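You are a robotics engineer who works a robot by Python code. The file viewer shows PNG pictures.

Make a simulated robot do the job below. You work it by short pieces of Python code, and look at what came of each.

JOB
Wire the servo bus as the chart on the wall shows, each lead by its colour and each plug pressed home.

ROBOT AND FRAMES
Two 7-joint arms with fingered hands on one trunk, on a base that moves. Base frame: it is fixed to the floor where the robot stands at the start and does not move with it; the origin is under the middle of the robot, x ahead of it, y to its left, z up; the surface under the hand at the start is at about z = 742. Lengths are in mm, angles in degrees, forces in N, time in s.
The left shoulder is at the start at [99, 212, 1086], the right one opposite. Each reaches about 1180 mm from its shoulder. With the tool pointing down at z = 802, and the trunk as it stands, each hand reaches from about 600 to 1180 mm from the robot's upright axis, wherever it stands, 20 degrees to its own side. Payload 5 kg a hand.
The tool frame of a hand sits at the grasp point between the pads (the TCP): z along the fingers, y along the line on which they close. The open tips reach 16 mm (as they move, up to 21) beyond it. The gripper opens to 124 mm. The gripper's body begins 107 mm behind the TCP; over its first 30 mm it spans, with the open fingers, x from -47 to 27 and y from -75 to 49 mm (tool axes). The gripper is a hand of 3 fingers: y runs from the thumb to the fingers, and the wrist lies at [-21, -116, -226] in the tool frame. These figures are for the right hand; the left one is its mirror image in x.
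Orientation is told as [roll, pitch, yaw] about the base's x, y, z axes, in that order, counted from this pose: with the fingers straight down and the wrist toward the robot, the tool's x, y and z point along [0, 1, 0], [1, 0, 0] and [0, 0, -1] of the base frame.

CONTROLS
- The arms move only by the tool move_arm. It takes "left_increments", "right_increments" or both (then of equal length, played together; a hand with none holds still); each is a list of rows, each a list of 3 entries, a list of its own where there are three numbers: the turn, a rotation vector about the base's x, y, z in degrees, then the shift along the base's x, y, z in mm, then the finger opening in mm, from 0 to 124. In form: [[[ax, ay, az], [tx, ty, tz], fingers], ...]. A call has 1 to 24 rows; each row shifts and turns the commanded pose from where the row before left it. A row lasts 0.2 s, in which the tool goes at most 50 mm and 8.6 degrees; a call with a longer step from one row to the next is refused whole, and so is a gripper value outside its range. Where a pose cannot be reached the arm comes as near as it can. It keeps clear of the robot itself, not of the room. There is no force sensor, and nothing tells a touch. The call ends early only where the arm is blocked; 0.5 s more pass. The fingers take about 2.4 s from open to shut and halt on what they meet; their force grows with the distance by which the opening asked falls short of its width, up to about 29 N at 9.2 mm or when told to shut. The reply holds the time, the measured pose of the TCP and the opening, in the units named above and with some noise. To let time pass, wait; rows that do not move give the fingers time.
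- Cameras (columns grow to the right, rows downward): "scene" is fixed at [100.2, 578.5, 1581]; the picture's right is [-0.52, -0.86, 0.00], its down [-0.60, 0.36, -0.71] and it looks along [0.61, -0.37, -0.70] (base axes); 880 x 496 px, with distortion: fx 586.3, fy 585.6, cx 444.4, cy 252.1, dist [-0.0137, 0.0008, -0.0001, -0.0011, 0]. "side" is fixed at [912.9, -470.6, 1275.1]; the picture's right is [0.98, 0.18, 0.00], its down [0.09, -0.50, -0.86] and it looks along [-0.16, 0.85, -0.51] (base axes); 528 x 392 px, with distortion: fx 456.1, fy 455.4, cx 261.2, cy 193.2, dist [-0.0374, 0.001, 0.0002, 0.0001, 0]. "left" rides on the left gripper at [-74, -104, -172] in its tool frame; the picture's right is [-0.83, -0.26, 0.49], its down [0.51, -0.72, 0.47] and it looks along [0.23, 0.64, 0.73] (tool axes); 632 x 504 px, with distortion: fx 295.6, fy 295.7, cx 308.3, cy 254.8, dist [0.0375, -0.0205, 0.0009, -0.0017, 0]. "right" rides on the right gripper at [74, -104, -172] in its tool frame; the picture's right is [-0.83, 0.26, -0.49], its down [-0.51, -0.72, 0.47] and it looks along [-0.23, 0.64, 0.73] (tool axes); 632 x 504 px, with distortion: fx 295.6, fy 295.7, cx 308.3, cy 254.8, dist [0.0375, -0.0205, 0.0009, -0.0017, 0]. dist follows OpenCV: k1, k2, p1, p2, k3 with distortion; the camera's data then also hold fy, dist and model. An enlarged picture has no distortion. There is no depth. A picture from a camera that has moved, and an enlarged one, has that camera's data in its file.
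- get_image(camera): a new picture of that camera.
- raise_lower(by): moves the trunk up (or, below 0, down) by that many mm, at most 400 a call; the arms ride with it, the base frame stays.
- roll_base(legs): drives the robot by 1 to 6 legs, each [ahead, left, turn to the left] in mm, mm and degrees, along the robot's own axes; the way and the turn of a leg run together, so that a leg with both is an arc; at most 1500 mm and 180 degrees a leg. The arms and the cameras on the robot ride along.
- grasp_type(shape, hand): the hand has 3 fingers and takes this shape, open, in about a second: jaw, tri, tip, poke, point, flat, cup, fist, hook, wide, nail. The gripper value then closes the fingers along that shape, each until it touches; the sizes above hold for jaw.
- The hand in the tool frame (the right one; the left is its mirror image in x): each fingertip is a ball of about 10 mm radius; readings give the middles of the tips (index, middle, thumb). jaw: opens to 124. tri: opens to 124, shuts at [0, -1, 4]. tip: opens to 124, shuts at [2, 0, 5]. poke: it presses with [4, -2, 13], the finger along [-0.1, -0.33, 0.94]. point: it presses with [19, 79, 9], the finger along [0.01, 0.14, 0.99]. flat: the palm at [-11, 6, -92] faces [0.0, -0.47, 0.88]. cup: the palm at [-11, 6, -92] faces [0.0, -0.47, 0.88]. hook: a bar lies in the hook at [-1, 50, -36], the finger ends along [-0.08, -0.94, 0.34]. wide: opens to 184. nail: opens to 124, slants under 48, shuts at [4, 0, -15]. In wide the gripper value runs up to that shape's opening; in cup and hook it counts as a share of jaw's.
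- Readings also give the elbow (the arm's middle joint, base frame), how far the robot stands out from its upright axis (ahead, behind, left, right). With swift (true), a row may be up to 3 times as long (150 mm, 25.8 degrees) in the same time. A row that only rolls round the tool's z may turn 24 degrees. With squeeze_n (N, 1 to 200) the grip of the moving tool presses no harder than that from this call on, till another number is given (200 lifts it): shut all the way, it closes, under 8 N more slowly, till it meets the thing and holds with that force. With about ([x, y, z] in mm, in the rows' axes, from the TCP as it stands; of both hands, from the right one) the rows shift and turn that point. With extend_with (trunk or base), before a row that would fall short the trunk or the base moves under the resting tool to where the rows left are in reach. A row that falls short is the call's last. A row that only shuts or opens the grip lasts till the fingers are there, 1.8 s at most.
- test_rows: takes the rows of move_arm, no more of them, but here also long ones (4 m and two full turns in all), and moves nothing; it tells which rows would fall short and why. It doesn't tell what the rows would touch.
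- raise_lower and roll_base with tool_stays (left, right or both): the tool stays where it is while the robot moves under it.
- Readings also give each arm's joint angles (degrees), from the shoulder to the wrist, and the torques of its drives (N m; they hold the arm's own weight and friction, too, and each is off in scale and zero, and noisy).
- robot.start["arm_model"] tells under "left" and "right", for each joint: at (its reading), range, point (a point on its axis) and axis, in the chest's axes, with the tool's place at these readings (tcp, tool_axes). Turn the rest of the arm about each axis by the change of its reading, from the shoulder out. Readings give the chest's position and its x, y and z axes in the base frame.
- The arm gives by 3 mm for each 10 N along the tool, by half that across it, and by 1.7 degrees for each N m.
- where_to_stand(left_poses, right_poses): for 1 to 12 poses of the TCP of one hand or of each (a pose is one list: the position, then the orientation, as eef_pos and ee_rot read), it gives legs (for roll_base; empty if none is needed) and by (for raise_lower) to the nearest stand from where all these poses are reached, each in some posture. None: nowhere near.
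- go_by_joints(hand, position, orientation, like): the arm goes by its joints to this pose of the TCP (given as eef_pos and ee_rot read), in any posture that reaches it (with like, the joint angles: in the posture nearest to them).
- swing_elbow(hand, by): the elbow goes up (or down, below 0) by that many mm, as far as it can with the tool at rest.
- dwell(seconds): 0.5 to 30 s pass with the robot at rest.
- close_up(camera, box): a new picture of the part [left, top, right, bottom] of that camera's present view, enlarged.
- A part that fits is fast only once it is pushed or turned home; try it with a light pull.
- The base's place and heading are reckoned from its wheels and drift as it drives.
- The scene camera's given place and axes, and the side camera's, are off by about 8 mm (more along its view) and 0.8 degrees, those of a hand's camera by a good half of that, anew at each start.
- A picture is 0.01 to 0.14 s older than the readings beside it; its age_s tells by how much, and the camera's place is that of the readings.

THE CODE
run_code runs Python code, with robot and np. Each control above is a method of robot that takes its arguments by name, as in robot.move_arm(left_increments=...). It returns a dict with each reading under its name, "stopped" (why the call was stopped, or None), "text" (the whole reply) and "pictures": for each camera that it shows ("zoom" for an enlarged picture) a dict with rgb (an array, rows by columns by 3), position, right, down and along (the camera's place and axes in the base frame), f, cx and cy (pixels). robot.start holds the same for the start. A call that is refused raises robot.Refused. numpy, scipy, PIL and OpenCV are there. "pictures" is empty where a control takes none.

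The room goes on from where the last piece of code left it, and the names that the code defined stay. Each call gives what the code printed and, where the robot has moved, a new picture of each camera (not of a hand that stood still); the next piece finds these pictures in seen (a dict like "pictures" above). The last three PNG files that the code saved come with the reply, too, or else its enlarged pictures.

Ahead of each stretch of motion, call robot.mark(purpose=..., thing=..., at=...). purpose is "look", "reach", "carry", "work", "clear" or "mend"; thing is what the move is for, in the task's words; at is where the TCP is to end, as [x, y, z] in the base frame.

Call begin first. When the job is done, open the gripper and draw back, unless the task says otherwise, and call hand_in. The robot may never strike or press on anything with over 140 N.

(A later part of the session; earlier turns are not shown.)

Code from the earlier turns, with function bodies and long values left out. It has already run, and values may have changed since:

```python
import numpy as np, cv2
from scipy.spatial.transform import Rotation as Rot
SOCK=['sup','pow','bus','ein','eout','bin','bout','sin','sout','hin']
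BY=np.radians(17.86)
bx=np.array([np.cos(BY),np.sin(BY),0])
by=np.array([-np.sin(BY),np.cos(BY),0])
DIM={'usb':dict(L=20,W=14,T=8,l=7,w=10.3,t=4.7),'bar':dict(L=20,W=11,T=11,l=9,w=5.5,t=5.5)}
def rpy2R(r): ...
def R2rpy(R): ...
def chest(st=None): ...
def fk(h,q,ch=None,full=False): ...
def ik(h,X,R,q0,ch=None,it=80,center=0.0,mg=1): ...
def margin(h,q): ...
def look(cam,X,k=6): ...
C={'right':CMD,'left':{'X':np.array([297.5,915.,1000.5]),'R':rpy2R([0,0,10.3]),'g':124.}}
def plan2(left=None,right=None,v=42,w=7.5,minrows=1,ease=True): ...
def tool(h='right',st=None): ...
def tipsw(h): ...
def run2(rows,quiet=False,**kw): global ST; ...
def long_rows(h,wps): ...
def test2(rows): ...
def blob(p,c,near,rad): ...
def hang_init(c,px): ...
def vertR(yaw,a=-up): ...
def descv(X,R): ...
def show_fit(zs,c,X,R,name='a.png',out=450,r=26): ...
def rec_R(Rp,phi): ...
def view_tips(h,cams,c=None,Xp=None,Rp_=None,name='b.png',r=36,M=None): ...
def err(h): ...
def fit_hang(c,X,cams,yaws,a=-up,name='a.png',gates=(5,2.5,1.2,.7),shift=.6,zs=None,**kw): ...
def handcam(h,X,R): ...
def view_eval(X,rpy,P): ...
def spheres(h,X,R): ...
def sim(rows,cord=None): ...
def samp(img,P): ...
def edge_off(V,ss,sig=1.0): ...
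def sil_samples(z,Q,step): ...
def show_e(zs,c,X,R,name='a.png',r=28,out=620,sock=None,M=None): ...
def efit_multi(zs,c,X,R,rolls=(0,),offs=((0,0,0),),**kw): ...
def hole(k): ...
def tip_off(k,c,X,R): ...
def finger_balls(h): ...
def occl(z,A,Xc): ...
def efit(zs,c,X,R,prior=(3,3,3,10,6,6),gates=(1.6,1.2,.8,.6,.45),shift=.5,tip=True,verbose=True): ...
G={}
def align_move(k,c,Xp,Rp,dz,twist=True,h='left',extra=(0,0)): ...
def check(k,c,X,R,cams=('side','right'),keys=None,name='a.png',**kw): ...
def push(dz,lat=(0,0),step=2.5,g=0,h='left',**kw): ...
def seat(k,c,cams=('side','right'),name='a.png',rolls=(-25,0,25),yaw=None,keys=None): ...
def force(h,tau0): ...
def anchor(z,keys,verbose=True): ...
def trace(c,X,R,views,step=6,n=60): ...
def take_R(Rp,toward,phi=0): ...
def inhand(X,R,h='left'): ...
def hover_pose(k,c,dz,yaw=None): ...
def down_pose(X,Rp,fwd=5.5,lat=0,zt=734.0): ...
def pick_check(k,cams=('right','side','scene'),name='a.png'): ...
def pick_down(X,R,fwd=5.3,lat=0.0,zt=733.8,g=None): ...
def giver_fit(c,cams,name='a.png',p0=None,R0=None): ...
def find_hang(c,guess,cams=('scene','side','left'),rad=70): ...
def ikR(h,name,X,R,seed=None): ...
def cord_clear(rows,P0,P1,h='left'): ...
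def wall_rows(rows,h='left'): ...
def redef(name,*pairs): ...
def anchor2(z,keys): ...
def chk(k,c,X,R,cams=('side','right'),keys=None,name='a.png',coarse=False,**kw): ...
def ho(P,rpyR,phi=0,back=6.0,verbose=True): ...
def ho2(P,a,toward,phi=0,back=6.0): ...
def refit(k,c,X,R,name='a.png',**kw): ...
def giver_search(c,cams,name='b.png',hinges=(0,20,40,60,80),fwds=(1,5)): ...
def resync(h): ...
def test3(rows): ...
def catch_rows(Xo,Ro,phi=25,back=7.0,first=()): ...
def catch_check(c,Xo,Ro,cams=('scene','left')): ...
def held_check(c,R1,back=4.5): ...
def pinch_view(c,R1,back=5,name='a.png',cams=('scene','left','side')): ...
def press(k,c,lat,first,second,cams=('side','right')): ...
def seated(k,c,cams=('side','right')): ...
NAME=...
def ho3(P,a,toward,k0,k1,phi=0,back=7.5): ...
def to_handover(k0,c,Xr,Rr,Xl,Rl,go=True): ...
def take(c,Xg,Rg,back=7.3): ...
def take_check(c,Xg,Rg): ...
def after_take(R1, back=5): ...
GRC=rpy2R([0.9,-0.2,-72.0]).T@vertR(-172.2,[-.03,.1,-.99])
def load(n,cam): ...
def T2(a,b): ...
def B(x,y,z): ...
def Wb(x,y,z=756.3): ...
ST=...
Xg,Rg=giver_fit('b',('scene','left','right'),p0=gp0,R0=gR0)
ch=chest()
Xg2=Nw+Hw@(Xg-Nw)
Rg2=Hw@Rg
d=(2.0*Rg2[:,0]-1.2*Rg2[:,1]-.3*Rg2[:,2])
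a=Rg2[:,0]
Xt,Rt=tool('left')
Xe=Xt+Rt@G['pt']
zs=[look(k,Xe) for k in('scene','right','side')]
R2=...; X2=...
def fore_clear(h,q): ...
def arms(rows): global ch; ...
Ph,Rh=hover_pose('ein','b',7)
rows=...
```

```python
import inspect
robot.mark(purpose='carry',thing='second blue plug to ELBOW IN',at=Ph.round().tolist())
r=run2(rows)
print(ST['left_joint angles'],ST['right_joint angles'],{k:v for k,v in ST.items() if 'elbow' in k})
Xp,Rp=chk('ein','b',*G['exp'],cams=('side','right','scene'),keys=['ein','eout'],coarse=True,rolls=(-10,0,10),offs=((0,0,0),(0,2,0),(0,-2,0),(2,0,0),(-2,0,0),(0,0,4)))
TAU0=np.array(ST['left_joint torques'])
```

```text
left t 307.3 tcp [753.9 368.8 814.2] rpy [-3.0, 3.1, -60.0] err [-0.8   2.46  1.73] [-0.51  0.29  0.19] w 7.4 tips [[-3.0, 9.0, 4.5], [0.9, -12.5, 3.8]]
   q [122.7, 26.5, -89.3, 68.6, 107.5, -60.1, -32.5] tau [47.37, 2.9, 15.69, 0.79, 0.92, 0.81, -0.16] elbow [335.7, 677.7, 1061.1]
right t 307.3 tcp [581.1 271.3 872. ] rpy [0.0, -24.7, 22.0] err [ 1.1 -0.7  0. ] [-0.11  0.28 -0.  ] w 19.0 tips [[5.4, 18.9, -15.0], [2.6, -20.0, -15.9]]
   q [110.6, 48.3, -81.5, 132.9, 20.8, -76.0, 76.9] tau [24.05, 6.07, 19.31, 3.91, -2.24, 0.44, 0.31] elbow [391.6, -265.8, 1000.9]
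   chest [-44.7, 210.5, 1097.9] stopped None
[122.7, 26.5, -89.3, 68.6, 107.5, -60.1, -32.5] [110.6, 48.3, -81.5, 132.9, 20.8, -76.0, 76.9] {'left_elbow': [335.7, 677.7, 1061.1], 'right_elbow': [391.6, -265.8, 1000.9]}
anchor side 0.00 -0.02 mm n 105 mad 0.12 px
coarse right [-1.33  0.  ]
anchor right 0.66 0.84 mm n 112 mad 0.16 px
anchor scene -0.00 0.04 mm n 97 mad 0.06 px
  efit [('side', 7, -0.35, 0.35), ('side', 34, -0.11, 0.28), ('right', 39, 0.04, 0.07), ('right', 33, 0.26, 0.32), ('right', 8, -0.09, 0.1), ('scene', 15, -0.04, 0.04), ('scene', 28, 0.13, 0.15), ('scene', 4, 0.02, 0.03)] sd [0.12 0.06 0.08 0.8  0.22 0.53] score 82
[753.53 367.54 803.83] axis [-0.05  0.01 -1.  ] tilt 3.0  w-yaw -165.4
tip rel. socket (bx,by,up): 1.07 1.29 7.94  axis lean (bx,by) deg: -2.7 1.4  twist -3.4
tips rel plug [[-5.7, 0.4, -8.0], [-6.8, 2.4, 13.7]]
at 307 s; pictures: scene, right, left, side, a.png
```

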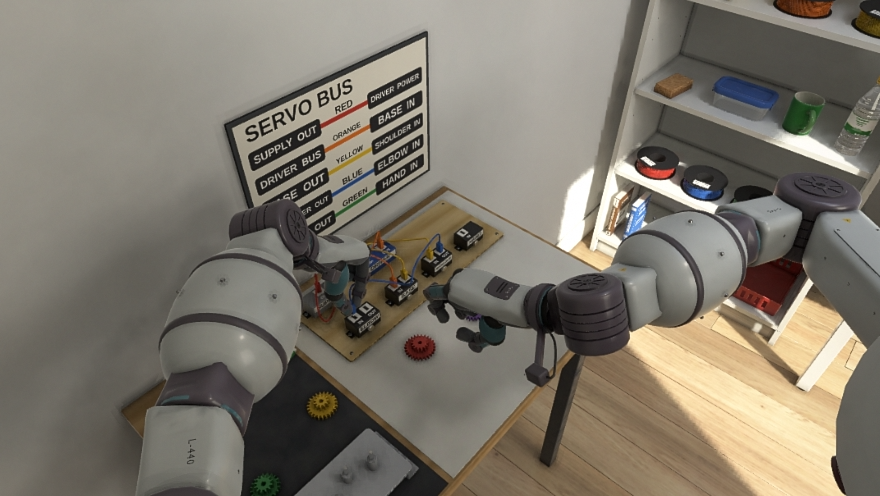

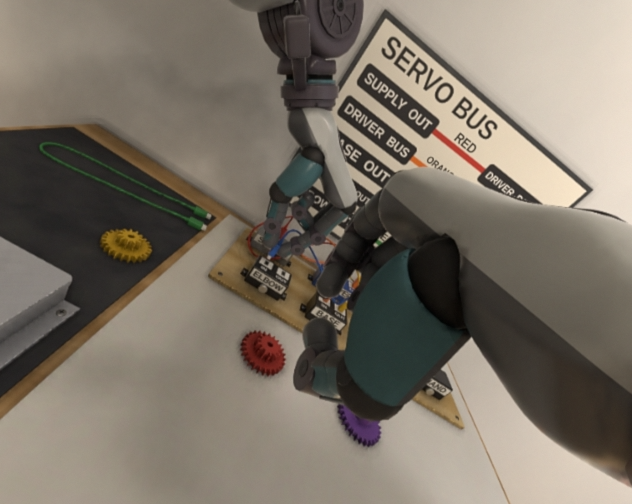

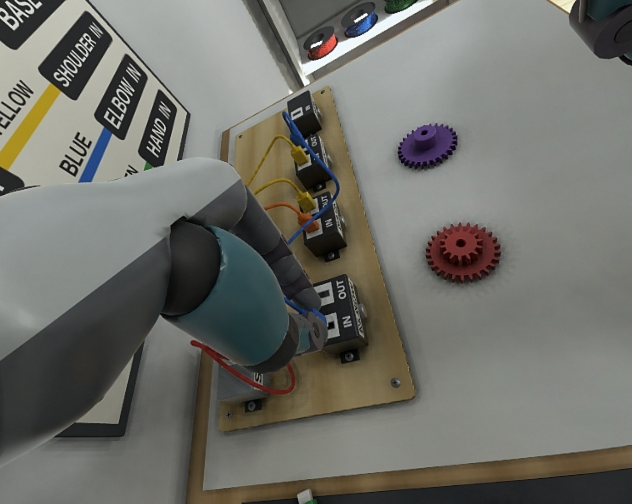

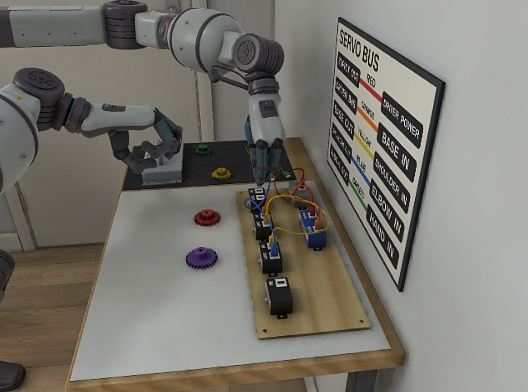

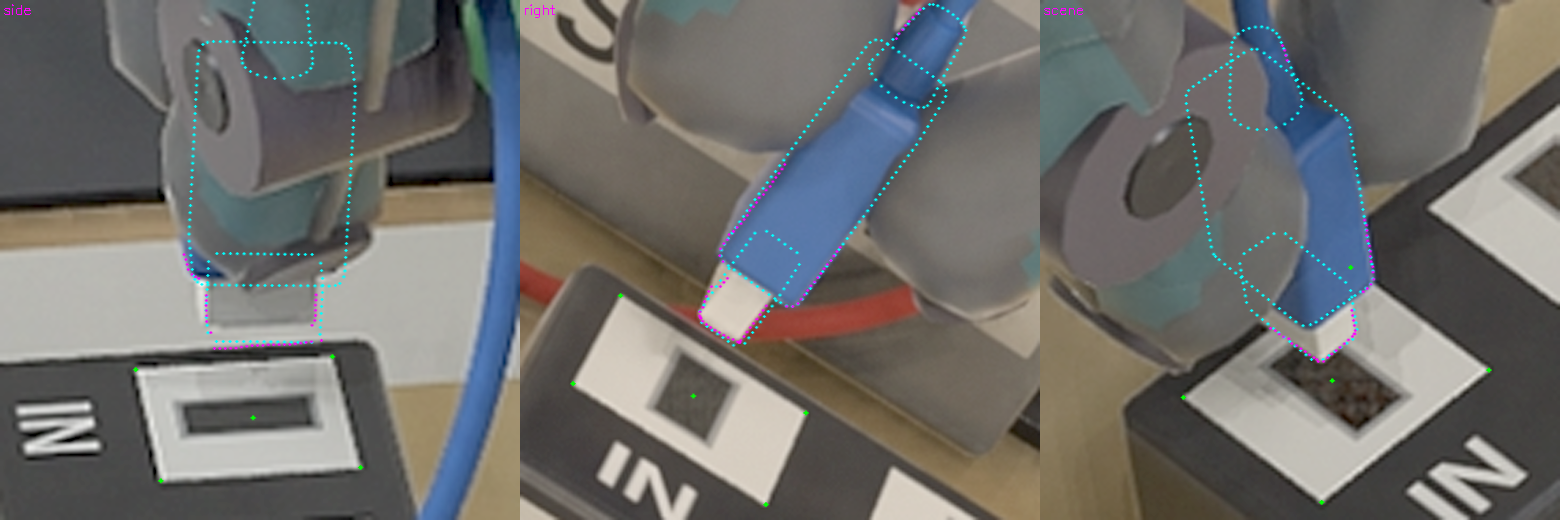

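```python
Pa,Ra=align_move('ein','b',Xp,Rp,1.6,extra=(-.3,0))
print(Pa-C['left']['X'])
r=run2(plan2(left=[(Pa,Ra,0,2)]))
Xp,Rp=chk('ein','b',*G['exp'],cams=('side','right','scene'),keys=['ein','eout'],coarse=True)
print(force('left',TAU0))
```

```text
[-2.36 -1.42 -6.32]
left t 308.6 tcp [752.2 365.7 806.4] rpy [-0.3, 1.5, -56.3] err [-0.13  0.78  0.25] [-0.02  0.11  0.35] w 7.4 tips [[-3.0, 9.0, 4.5], [0.9, -12.5, 3.8]]
   q [122.7, 28.8, -90.4, 73.8, 103.0, -54.6, -26.5] tau [47.62, 3.44, 15.15, 1.21, 0.82, 0.99, -0.03] elbow [325.4, 692.3, 1059.7]
   chest [-44.8, 210.4, 1097.9] stopped None
anchor side -0.00 -0.01 mm n 98 mad 0.11 px
coarse right [-0.33  0.67]
anchor right -0.32 0.15 mm n 110 mad 0.17 px
anchor scene 0.01 0.05 mm n 82 mad 0.06 px
  efit [('side', 1, -0.17, 0.17), ('side', 33, 0.08, 0.09), ('right', 15, -0.08, 0.08), ('right', 31, 0.15, 0.16), ('right', 11, 0.13, 0.13), ('scene', 15, 0.03, 0.05), ('scene', 18, 0.02, 0.07), ('scene', 3, 0.14, 0.14)] sd [0.13 0.06 0.07 0.89 0.23 0.55] score 68
[751.47 366.4  798.4 ] axis [ 0.01  0.02 -1.  ] tilt 1.0  w-yaw -159.1
tip rel. socket (bx,by,up): -0.25 0.63 2.49  axis lean (bx,by) deg: 0.8 0.7  twist 2.9
tips rel plug [[-3.4, 0.5, -10.2], [-4.4, 1.4, 11.6]]
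[-0.49  0.42  0.41]
at 309 s; pictures: scene, left, side, a.png
```

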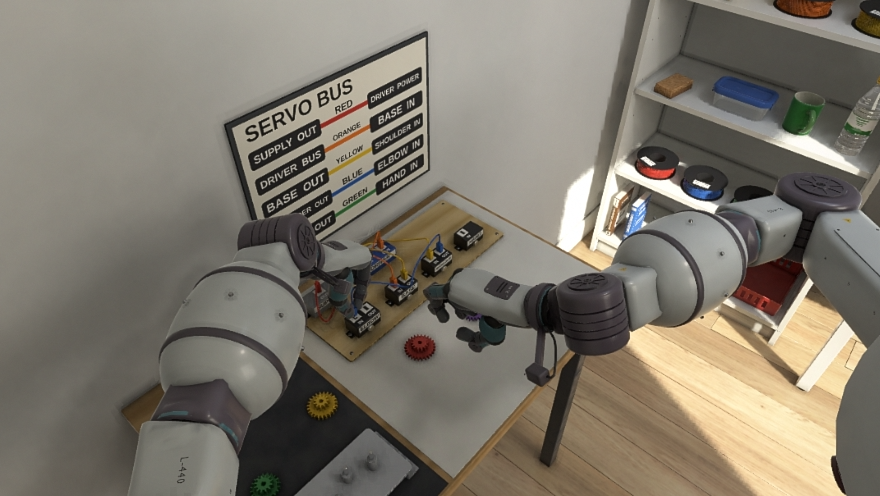

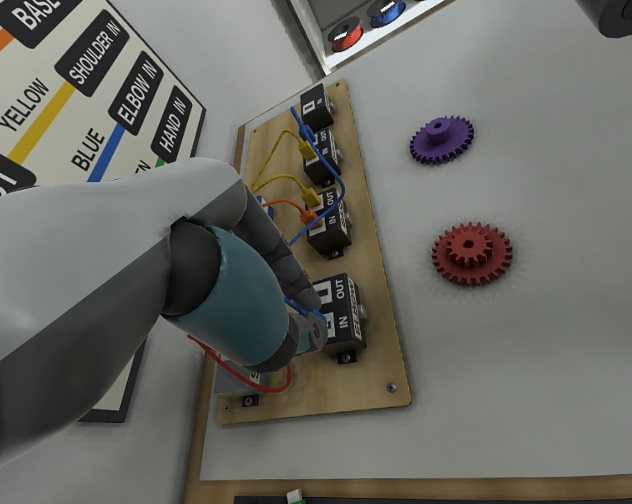

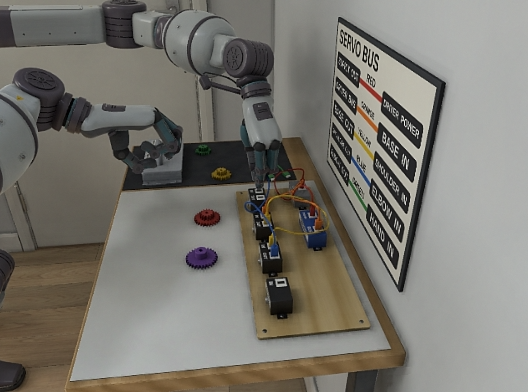

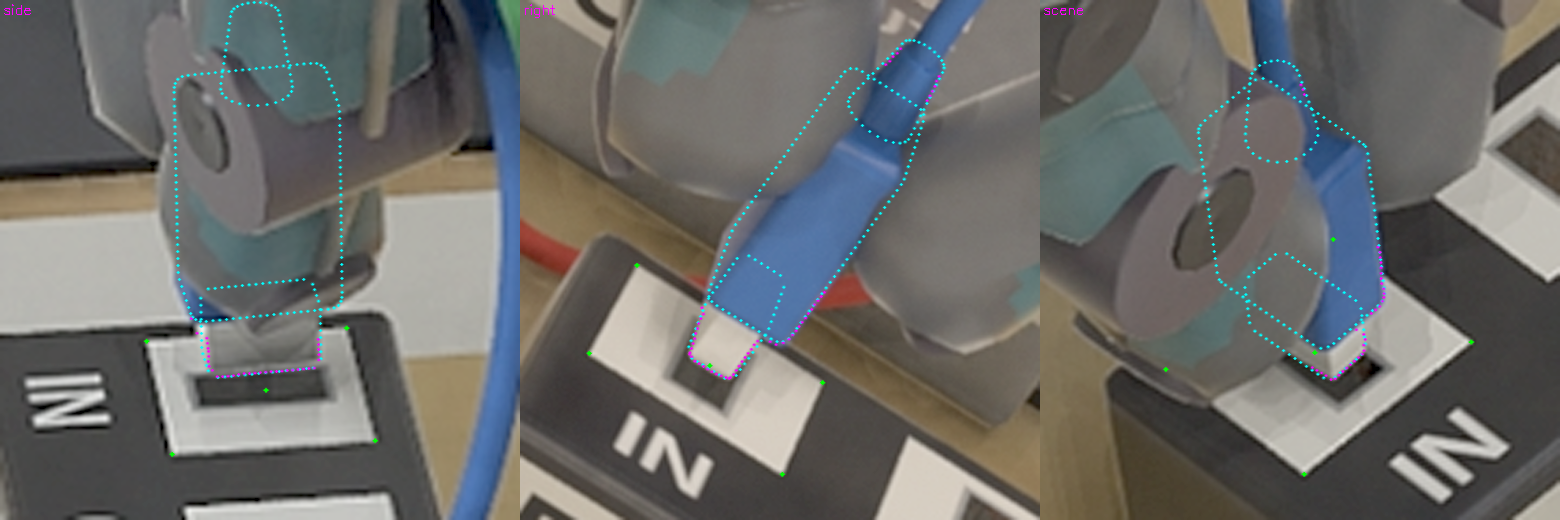

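```python
from scipy.spatial.transform import Rotation as Rot
def align_part(k,c,Xp,Rp,dz,frac=.75,extra=(0,0),h='left'):
    D=DIM['usb']; ln=D['L']/2+D['l']; E=Xp+ln*Rp[:,0]
    yaw=np.degrees(np.arctan2(Rp[1,1],Rp[0,1])); per=180
    d=(np.degrees(BY)-yaw+per/2)%per-per/2
    Rd=vertR(yaw+d); dR=Rot.from_rotvec(frac*Rot.from_matrix(Rd@Rp.T).as_rotvec()).as_matrix(); Ed=hole(k)+[0,0,dz]+extra[0]*bx+extra[1]*by
    Xt=C[h]['X']; Xn=Ed+dR@(Xt-E)
    return Xn,dR@C[h]['R']
Pa,Ra=align_part('ein','b',Xp,Rp,0.9,frac=.7,extra=(-.1,0.05))
print(Pa-C['left']['X'])
robot.mark(purpose='work',thing='blue plug into ELBOW IN',at=(C['left']['X']-[0,0,9]).round().tolist())
r=run2(plan2(left=[(Pa,Ra,0,1)]),quiet=True)
push(-5.8,(0,0),quiet=True); print('force',force('left',TAU0),err('left'))
Xq,Rq=chk('ein','b',hole('ein')+[0,0,12.5],vertR(18),cams=('side','right','scene'),keys=['ein'],coarse=True,offs=((0,0,0),(0,0,2),(0,0,-1),(0,0,3.5)),tip=False,prior=(1,1,4,2,4,4)); print('front face',(Xq+10*Rq[:,0]-hole('ein'))[2])
```

```text
[ 0.44 -0.28 -1.57]
force [-0.96 -0.07  4.14] [ 0.62 -0.44  4.72]
anchor side 0.00 0.02 mm n 31 mad 0.08 px
coarse right [-0.67  0.67]
anchor right -0.08 0.02 mm n 47 mad 0.07 px
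anchor scene 0.01 0.04 mm n 28 mad 0.05 px
  efit [('side', 5, -0.05, 0.05), ('right', 28, -0.0, 0.12), ('right', 7, 0.03, 0.04), ('scene', 19, 0.01, 0.08), ('scene', 3, 0.04, 0.04)] sd [0.15 0.07 0.17 1.02 0.29 0.8 ] score 47
[751.86 365.45 794.75] axis [ 0.01 -0.01 -1.  ] tilt 1.0  w-yaw 14.9
tip rel. socket (bx,by,up): -0.27 -0.83 -1.16  axis lean (bx,by) deg: 0.5 -0.9  twist -3.1
tips rel plug [[-4.0, 0.8, 11.1], [-5.3, -1.6, -10.6]]
front face 5.136546781076731
at 310 s; pictures: scene, left, side, a.png
```

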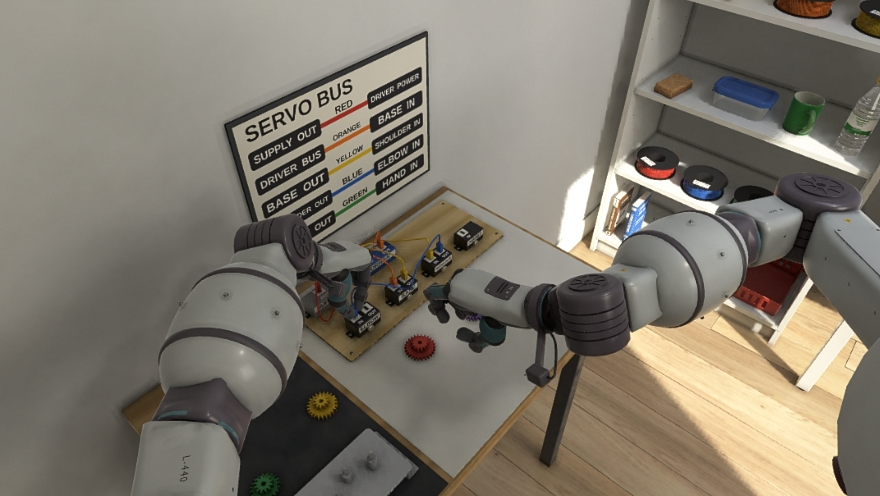

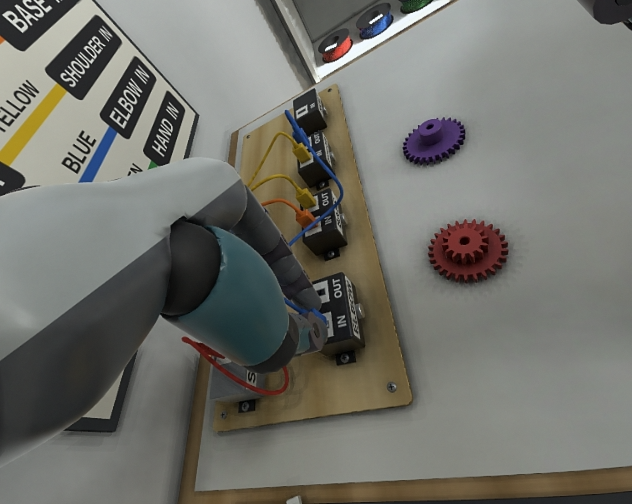

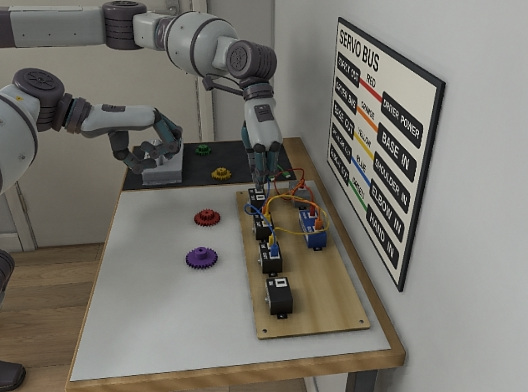

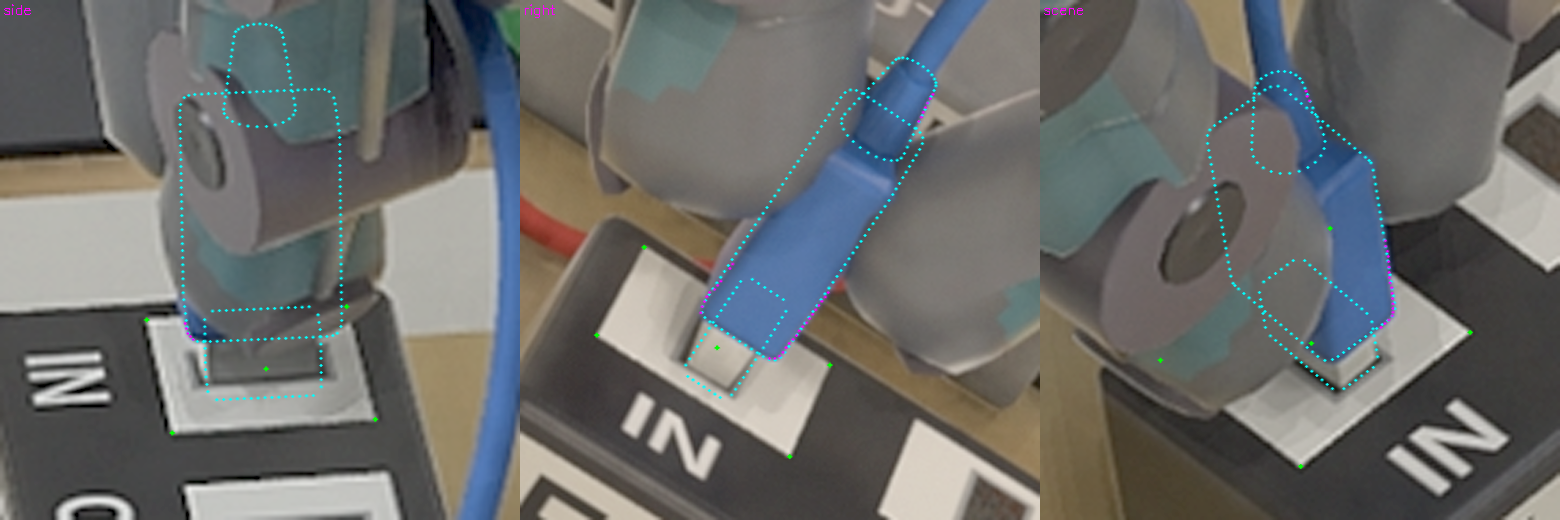

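```python
push(-10.5,(0,0.6),squeeze_n=18); print('force',force('left',TAU0),err('left'))
Xq,Rq=seated('ein','b',cams=('side','right','scene'))
```

```text
left t 311.8 tcp [752.8 364.9 796.7] rpy [-1.1, 0.7, -58.4] err [ 0.21 -0.31  8.42] [-0.53 -0.05  0.29] w 6.8 tips [[-3.0, 9.0, 4.5], [1.2, -12.0, 2.2]]
   q [121.5, 28.2, -90.1, 71.9, 105.5, -54.7, -30.8] tau [38.05, 0.88, 9.0, -0.33, -0.18, 0.18, -0.22] elbow [331.5, 687.4, 1052.2]
   chest [-45.9, 209.3, 1098.0] stopped None
force [-2.19  0.98 13.05] [ 0.21 -0.31  8.42]
anchor side -0.00 -0.00 mm n 18 mad 0.06 px
coarse right [0.33 1.  ]
anchor right -0.16 -0.04 mm n 26 mad 0.05 px
anchor scene 0.03 0.04 mm n 14 mad 0.06 px
  efit [('right', 28, 0.08, 0.08), ('right', 9, 0.09, 0.09), ('scene', 15, -0.0, 0.05), ('scene', 3, 0.03, 0.03)] sd [0.17 0.06 0.19 0.71 0.23 0.8 ] score 43
[752.31 365.27 789.1 ] axis [ 0.02  0.02 -1.  ] tilt 1.3  w-yaw 12.9
tip rel. socket (bx,by,up): 0.30 -0.72 -6.81  axis lean (bx,by) deg: 1.2 0.6  twist -5.1
tips rel plug [[-3.2, 0.4, 9.9], [-5.4, -2.3, -11.4]]
front face -0.513449898430963
at 312 s; pictures: scene, left, side, a.png
```

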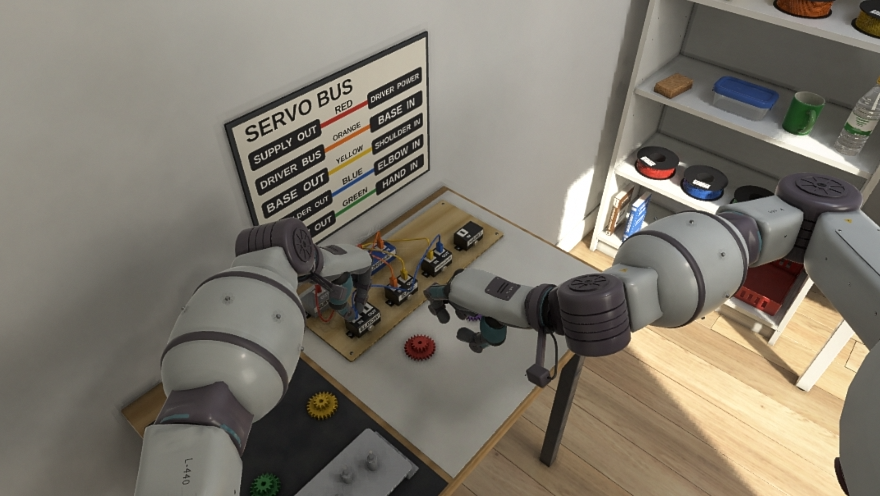

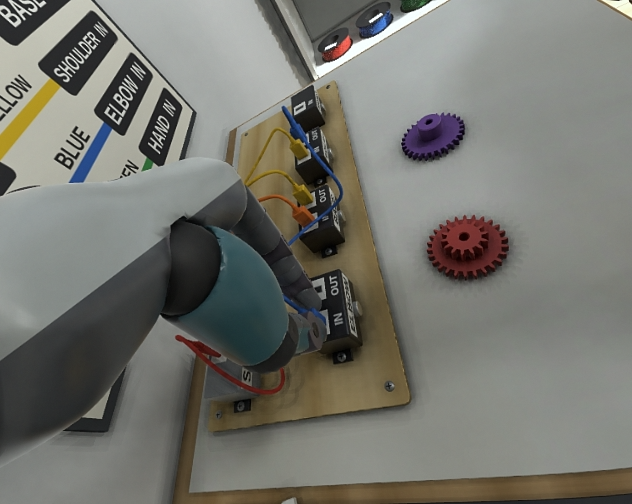

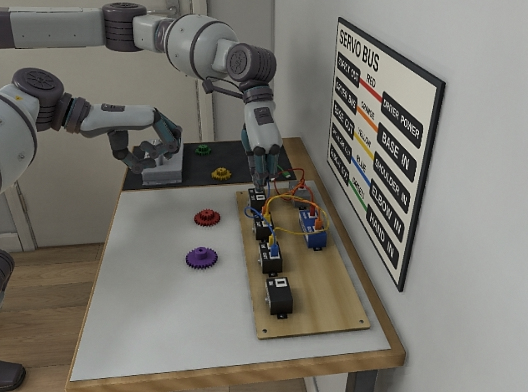

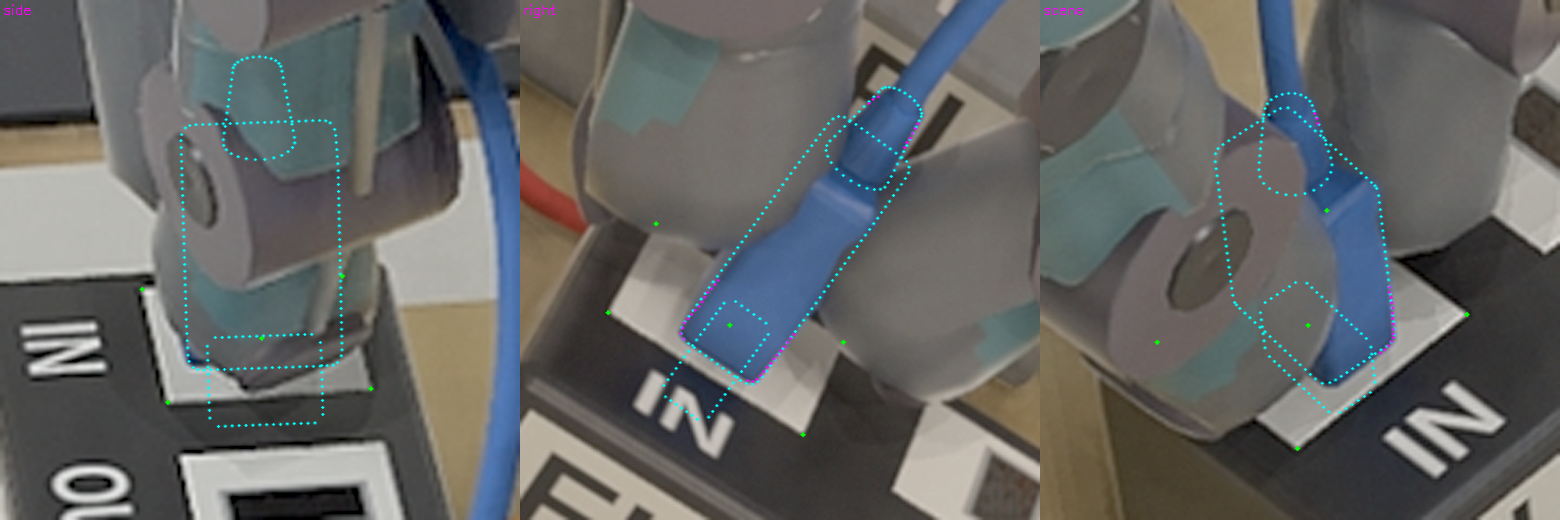

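```python
robot.mark(purpose='work',thing='light pull on blue plug in ELBOW IN',at=(C['left']['X']+[0,0,12]).round().tolist())
r=run2({'left':[[[0,0,0],[0,0,4.1],0]]*3})
print('force',force('left',TAU0),err('left'))
Xq,Rq=seated('ein','b',cams=('side','right','scene'))
```

```text
left t 313.5 tcp [752.5 366.2 801.5] rpy [-1.4, 1.0, -58.4] err [-0.09  0.99  0.92] [-0.43  0.36  0.3 ] w 5.8 tips [[-3.6, 9.6, 5.2], [0.7, -11.7, 3.4]]
   q [121.8, 28.5, -89.7, 72.3, 105.2, -55.4, -30.3] tau [53.44, 4.39, 19.65, 0.19, 1.32, 1.01, -0.09] elbow [329.1, 690.3, 1055.2]
   chest [-43.9, 210.2, 1096.9] stopped None
force [ 1.2  -2.16 -8.14] [-0.09  0.99  0.92]
anchor side -0.00 0.00 mm n 24 mad 0.05 px
coarse right [ 0.67 -0.  ]
anchor right 0.38 0.30 mm n 35 mad 0.09 px
anchor scene 0.01 0.05 mm n 19 mad 0.04 px
  efit [('side', 5, -0.11, 0.11), ('right', 35, 0.06, 0.08), ('right', 8, 0.02, 0.03), ('scene', 15, 0.03, 0.04), ('scene', 2, -0.01, 0.05)] sd [0.16 0.05 0.15 0.52 0.2  0.94] score 51
[752.17 365.78 791.25] axis [-0.   -0.02 -1.  ] tilt 1.4  w-yaw 13.8
tip rel. socket (bx,by,up): -0.20 -0.72 -4.66  axis lean (bx,by) deg: -0.7 -1.2  twist -4.2
tips rel plug [[-4.7, -0.3, 10.0], [-7.3, -2.7, -11.6]]
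front face 1.6418717968864485
at 314 s; pictures: scene, left, side, a.png
```

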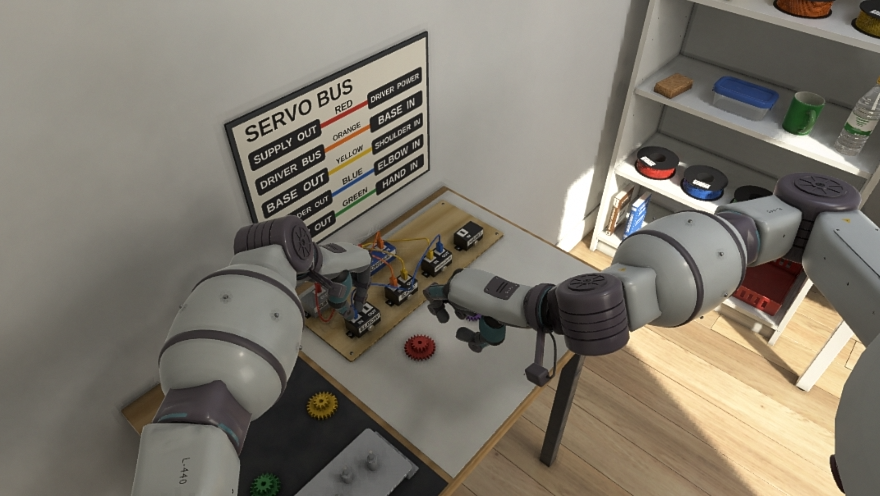

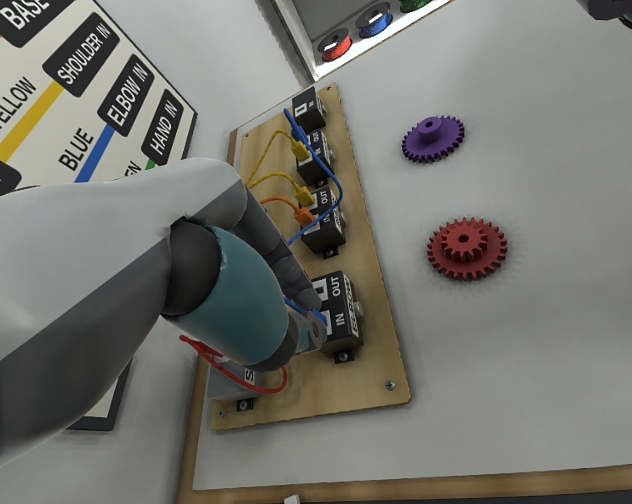

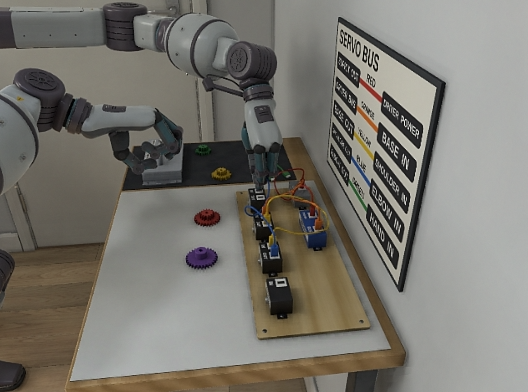

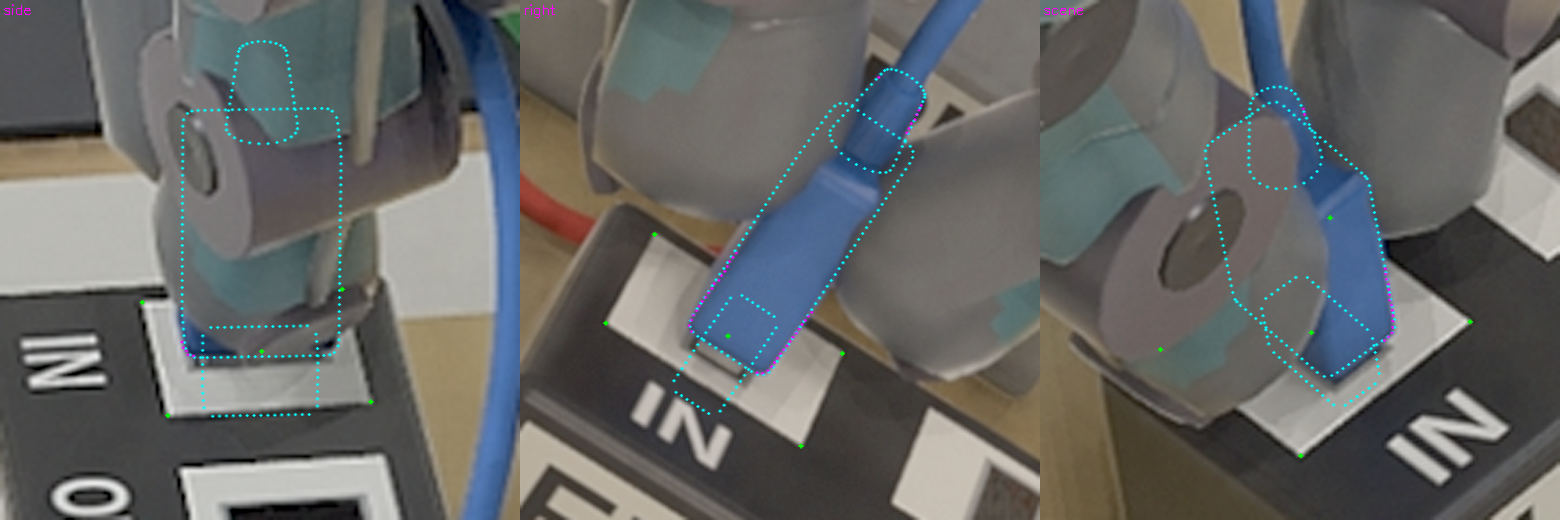

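```python
robot.mark(purpose='mend',thing='blue plug: lift clear of ELBOW IN to press it home again',at=(C['left']['X']+[0,0,6.5]).round().tolist())
r=run2({'left':[[[0,0,0],[0,0,3.25],0]]*2})
print('force',force('left',TAU0),err('left'))
Xp,Rp=chk('ein','b',hole('ein')+[0,0,18],vertR(18),cams=('side','right','scene'),keys=['ein','eout'],coarse=True,offs=((0,0,0),(0,0,-2),(0,0,-4),(0,0,1.5),(0,1,0),(0,-1,0)))
```

```text
left t 315.0 tcp [752.4 364.9 806.2] rpy [-1.2, 1.0, -58.3] err [-0.19 -0.31 -0.88] [-0.32  0.19  0.39] w 6.0 tips [[-3.3, 9.3, 5.3], [0.7, -11.7, 3.4]]
   q [122.0, 28.4, -89.4, 72.2, 105.2, -55.9, -30.2] tau [47.52, 2.03, 16.42, 1.21, 0.87, 0.95, -0.02] elbow [329.8, 690.0, 1053.9]
   chest [-45.2, 210.8, 1097.5] stopped None
force [-0.24  0.74 -0.41] [-0.19 -0.31 -0.88]
anchor side -0.00 -0.01 mm n 97 mad 0.11 px
coarse right [ 1.   -0.67]
anchor right -0.17 0.07 mm n 108 mad 0.09 px
anchor scene 0.01 0.05 mm n 82 mad 0.05 px
  efit [('side', 28, 0.09, 0.09), ('right', 26, -0.05, 0.09), ('right', 32, 0.08, 0.25), ('right', 6, -0.0, 0.01), ('scene', 16, 0.08, 0.08), ('scene', 19, -0.04, 0.08)] sd [0.15 0.07 0.07 0.78 0.21 0.66] score 70
[751.44 366.38 798.26] axis [ 0.01  0.03 -1.  ] tilt 2.0  w-yaw 17.6
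tip rel. socket (bx,by,up): -0.13 0.86 2.36  axis lean (bx,by) deg: 1.3 1.5  twist -0.4
tips rel plug [[-2.9, -0.5, 11.4], [-4.5, -1.7, -10.0]]
at 315 s; pictures: scene, left, side, a.png
```

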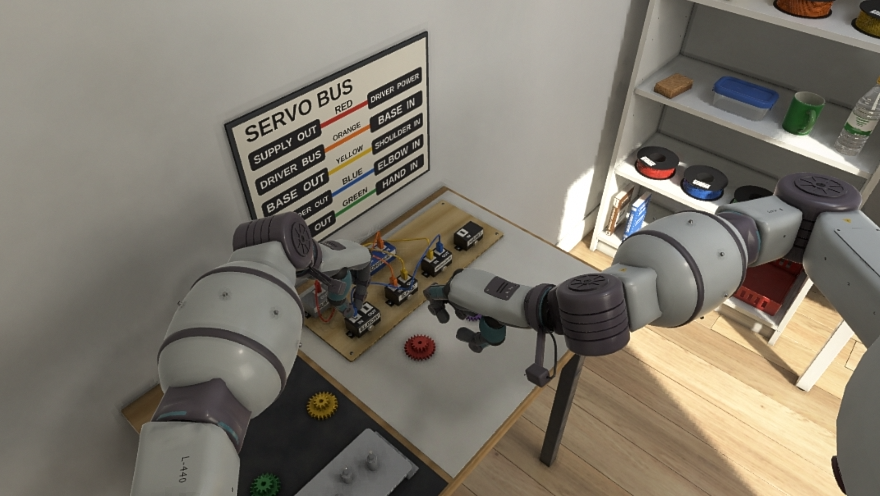

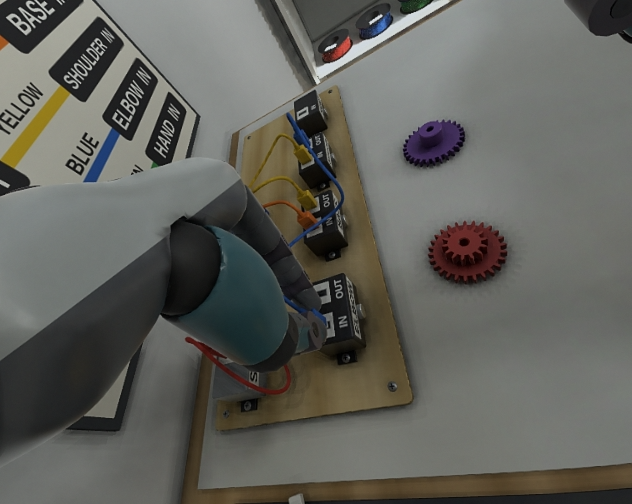

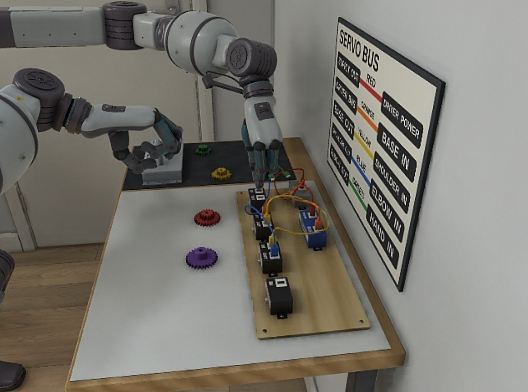

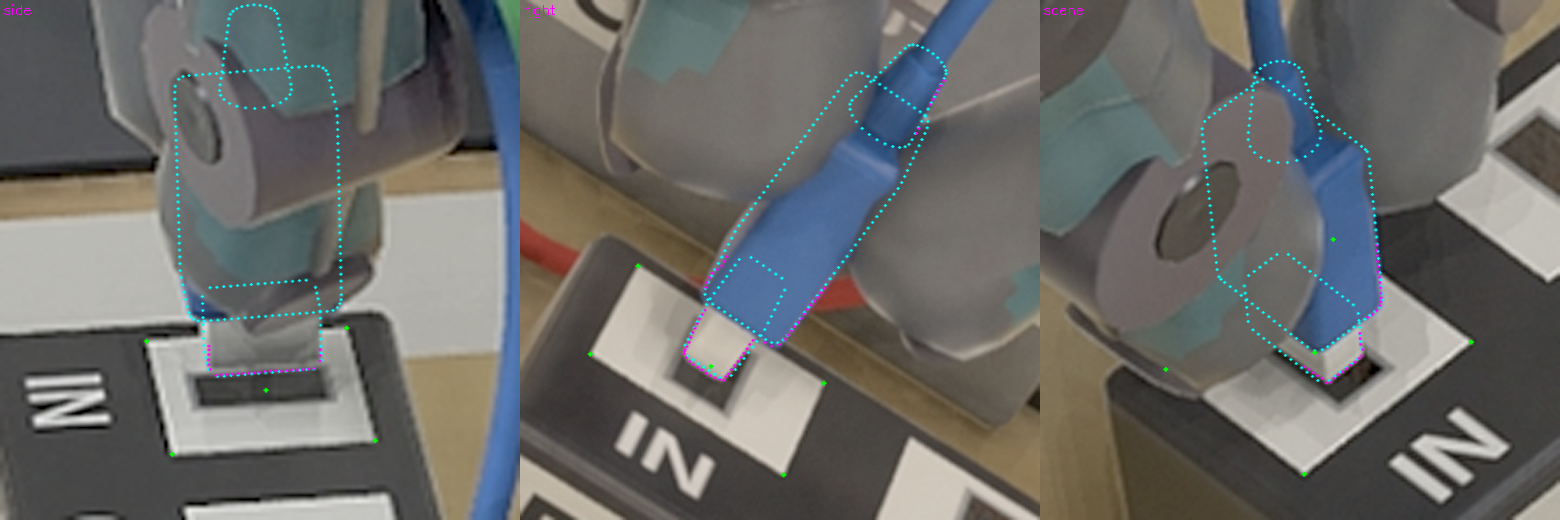

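```python
robot.mark(purpose='work',thing='blue plug into ELBOW IN',at=(C['left']['X']-[0,0,9]).round().tolist())
r=push(-20.2,(0.05,-0.75),step=2.3,squeeze_n=18); print('force',force('left',TAU0),err('left'))
Xq,Rq=seated('ein','b',cams=('side','right','scene'))
r=robot.get_image(camera='left'); 
print([ (k,r[k]) for k in r if 'left' in k and ('torq' in k or 'eef' in k)])
```

```text
left t 317.4 tcp [752.8 364.3 796.6] rpy [-1.0, 0.7, -58.4] err [-0.07 -0.21  9.72] [-0.47 -0.13  0.29] w 6.1 tips [[-3.4, 8.6, 3.8], [0.7, -11.7, 3.4]]
   q [121.6, 28.2, -90.2, 71.9, 105.5, -54.6, -30.7] tau [36.66, 1.47, 9.06, -0.43, 0.01, 0.05, -0.13] elbow [333.1, 687.0, 1049.7]
   chest [-46.5, 210.2, 1097.6] stopped None
force [-1.59  0.99 13.38] [-0.07 -0.21  9.72]
anchor side -0.00 0.00 mm n 18 mad 0.06 px
coarse right [1.   2.33]
anchor right -0.19 -0.28 mm n 26 mad 0.11 px
anchor scene 0.01 0.05 mm n 12 mad 0.04 px
  efit [('right', 23, 0.08, 0.08), ('right', 9, 0.05, 0.05), ('scene', 16, -0.01, 0.03), ('scene', 4, 0.01, 0.01)] sd [0.17 0.08 0.21 1.18 0.31 0.75] score 43
[752.34 365.27 789.24] axis [ 0.01  0.03 -1.  ] tilt 1.5  w-yaw 12.8
tip rel. socket (bx,by,up): 0.25 -0.54 -6.67  axis lean (bx,by) deg: 0.9 1.3  twist -5.2
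tips rel plug [[-3.8, -0.2, 10.2], [-3.9, -2.9, -10.4]]
front face -0.3709447919429749
[]
at 317 s; pictures: scene, left, side, a.png
```

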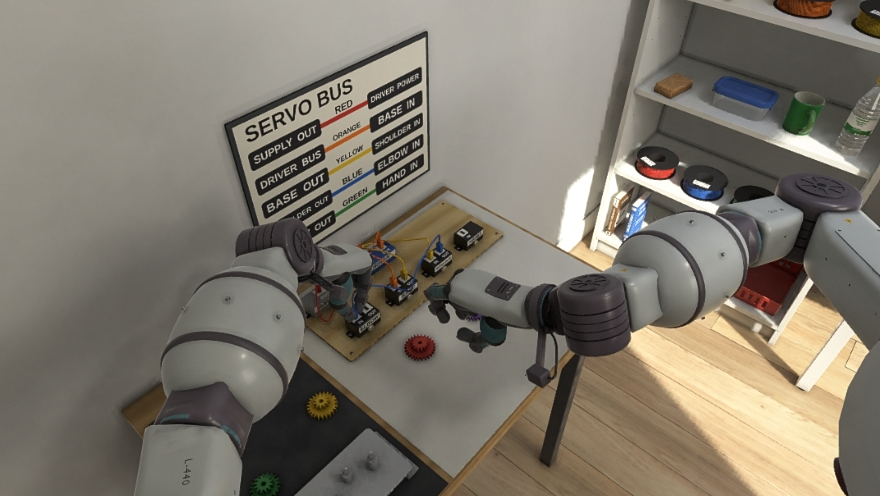

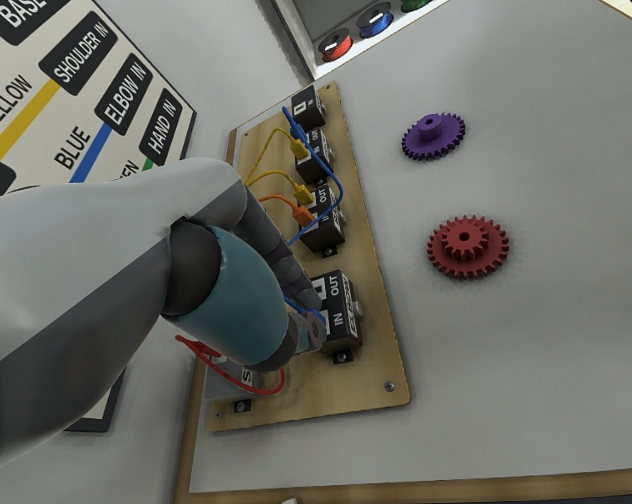

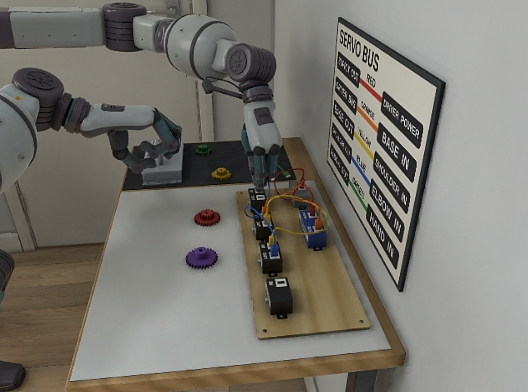

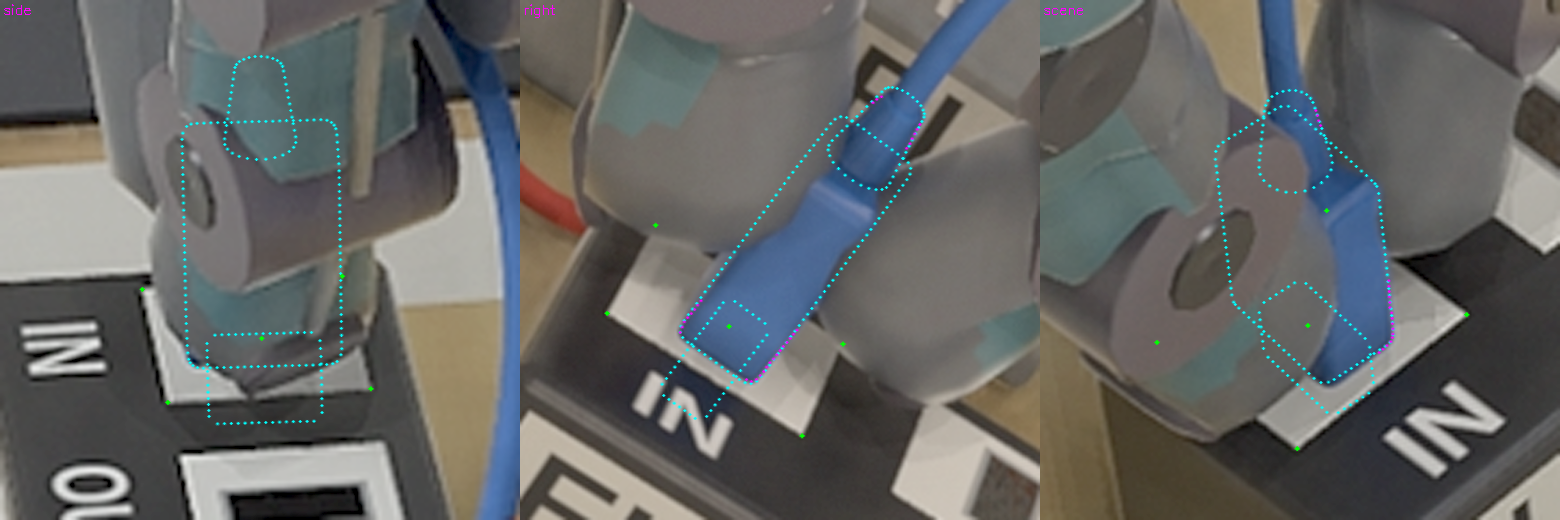

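```python
print(list(SOCK.keys()))
ims=[]
for k,c in [('sout','b'),('sin','y'),('bout','y'),('bin','o')]:
    zs=[look(cam,hole(k)+[0,0,8]) for cam in ('scene','left','side')]
    for z in zs:
        try: anchor(z,[k])
        except Exception as e: print('anchor fail',e)
    try:
        Xs,Rs=efit_multi(zs,c,hole(k)+[0,0,10],vertR(18),offs=((0,0,0),(0,0,1)),tip=False,prior=(1,1,4,2,4,4)); tip_off(k,c,Xs,Rs); print(k,'front face',(Xs+10*Rs[:,0]-hole(k))[2])
        show_e(zs,c,Xs,Rs,sock=k,M=hole(k)+[0,0,8],r=22,out=520,name=f's_{k}.png')
    except Exception as e: print(k,e)
```

```text
Traceback (most recent call last):
  File "code195", line 1, in <module>
    print(list(SOCK.keys()))
               ^^^^^^^^^
AttributeError: 'list' object has no attribute 'keys'
at 317 s; pictures: none, as the robot has not moved
```

```python
print(SOCK, NAME)
for k,c in [('sout','b'),('sin','y'),('bout','y'),('bin','o')]:
    zs=[look(cam,hole(k)+[0,0,8]) for cam in ('scene','left','side')]
    for z in zs:
        try: anchor(z,[k])
        except Exception as e: print('anchor fail',e)
    try:
        Xs,Rs=efit_multi(zs,c,hole(k)+[0,0,10],vertR(18),offs=((0,0,0),(0,0,1)),tip=False,prior=(1,1,4,2,4,4)); tip_off(k,c,Xs,Rs); print(k,'front face',(Xs+10*Rs[:,0]-hole(k))[2])
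        show_e(zs,c,Xs,Rs,sock=k,M=hole(k)+[0,0,8],r=22,out=520,name=f's_{k}.png')
    except Exception as e: print(k,e)
```

```text
['sup', 'pow', 'bus', 'ein', 'eout', 'bin', 'bout', 'sin', 'sout', 'hin'] {'y': 'yellow', 'b': 'blue', 'g': 'green', 'bout': 'BASE OUT', 'sin': 'SHOULDER IN', 'sout': 'SHOULDER OUT', 'ein': 'ELBOW IN', 'eout': 'ELBOW OUT', 'hin': 'HAND IN'}
anchor scene 0.07 -0.01 mm n 35 mad 0.05 px
coarse left [ 1.33 -3.  ]
anchor left -1.03 0.79 mm n 18 mad 0.08 px
anchor side -0.02 0.03 mm n 36 mad 0.10 px
  efit [('scene', 90, 0.03, 0.04), ('scene', 6, -0.0, 0.01), ('left', 92, 0.0, 0.04), ('left', 9, -0.04, 0.04), ('side', 106, 0.01, 0.04), ('side', 12, 0.06, 0.06)] sd [0.04 0.05 0.05 0.36 0.26 0.12] score 275
[821.7  149.47 789.25] axis [ 0.    0.01 -1.  ] tilt 0.5  w-yaw 14.8
tip rel. socket (bx,by,up): -0.51 -0.03 -6.66  axis lean (bx,by) deg: 0.3 0.4  twist -3.1
sout front face -0.35790056483847366
anchor scene 0.02 0.01 mm n 36 mad 0.07 px
coarse left [-0.33 -1.33]
anchor left 0.65 -0.88 mm n 28 mad 0.09 px
anchor side -0.03 -0.03 mm n 19 mad 0.12 px
  efit [('scene', 68, 0.03, 0.04), ('scene', 6, -0.02, 0.04), ('left', 97, 0.01, 0.04), ('left', 18, 0.0, 0.01), ('side', 72, -0.02, 0.06), ('side', 7, 0.07, 0.07)] sd [0.05 0.06 0.06 0.45 0.27 0.14] score 233
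[813.87 176.26 789.41] axis [-0.03 -0.   -1.  ] tilt 1.6  w-yaw 16.0
tip rel. socket (bx,by,up): -0.24 -0.00 -6.49  axis lean (bx,by) deg: -1.5 0.4  twist -2.0
sin front face -0.19156371041003695
anchor scene 0.02 0.02 mm n 36 mad 0.06 px
coarse left [ 0.33 -2.  ]
anchor left -0.14 -0.14 mm n 25 mad 0.10 px
anchor side 0.03 -0.01 mm n 32 mad 0.09 px
  efit [('scene', 92, 0.03, 0.05), ('scene', 5, 0.07, 0.07), ('left', 98, 0.03, 0.04), ('left', 12, 0.04, 0.04), ('side', 85, 0.01, 0.06), ('side', 9, -0.46, 0.46)] sd [0.05 0.05 0.06 0.38 0.23 0.14] score 253
[791.22 244.63 789.27] axis [-0. -0. -1.] tilt 0.2  w-yaw 13.4
tip rel. socket (bx,by,up): -0.28 0.04 -6.65  axis lean (bx,by) deg: -0.1 -0.1  twist -4.6
bout front face -0.3545733151239574
anchor scene -0.05 -0.03 mm n 16 mad 0.04 px
coarse left [ 1.   -1.67]
anchor left -0.81 -0.40 mm n 20 mad 0.09 px
anchor failed side
  efit [('scene', 92, 0.03, 0.05), ('scene', 7, 0.07, 0.07), ('left', 101, 0.03, 0.04), ('left', 10, 0.06, 0.06), ('side', 79, -0.02, 0.05), ('side', 9, 0.03, 0.03)] sd [0.05 0.05 0.06 0.38 0.23 0.16] score 258
[783.3  271.15 789.56] axis [-0.06  0.   -1.  ] tilt 3.3  w-yaw 15.0
tip rel. socket (bx,by,up): -0.47 0.08 -6.35  axis lean (bx,by) deg: -3.2 1.0  twist -3.0
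bin front face -0.05879898386979221
at 317 s; pictures: s_sin.png, s_bout.png, s_bin.png
```

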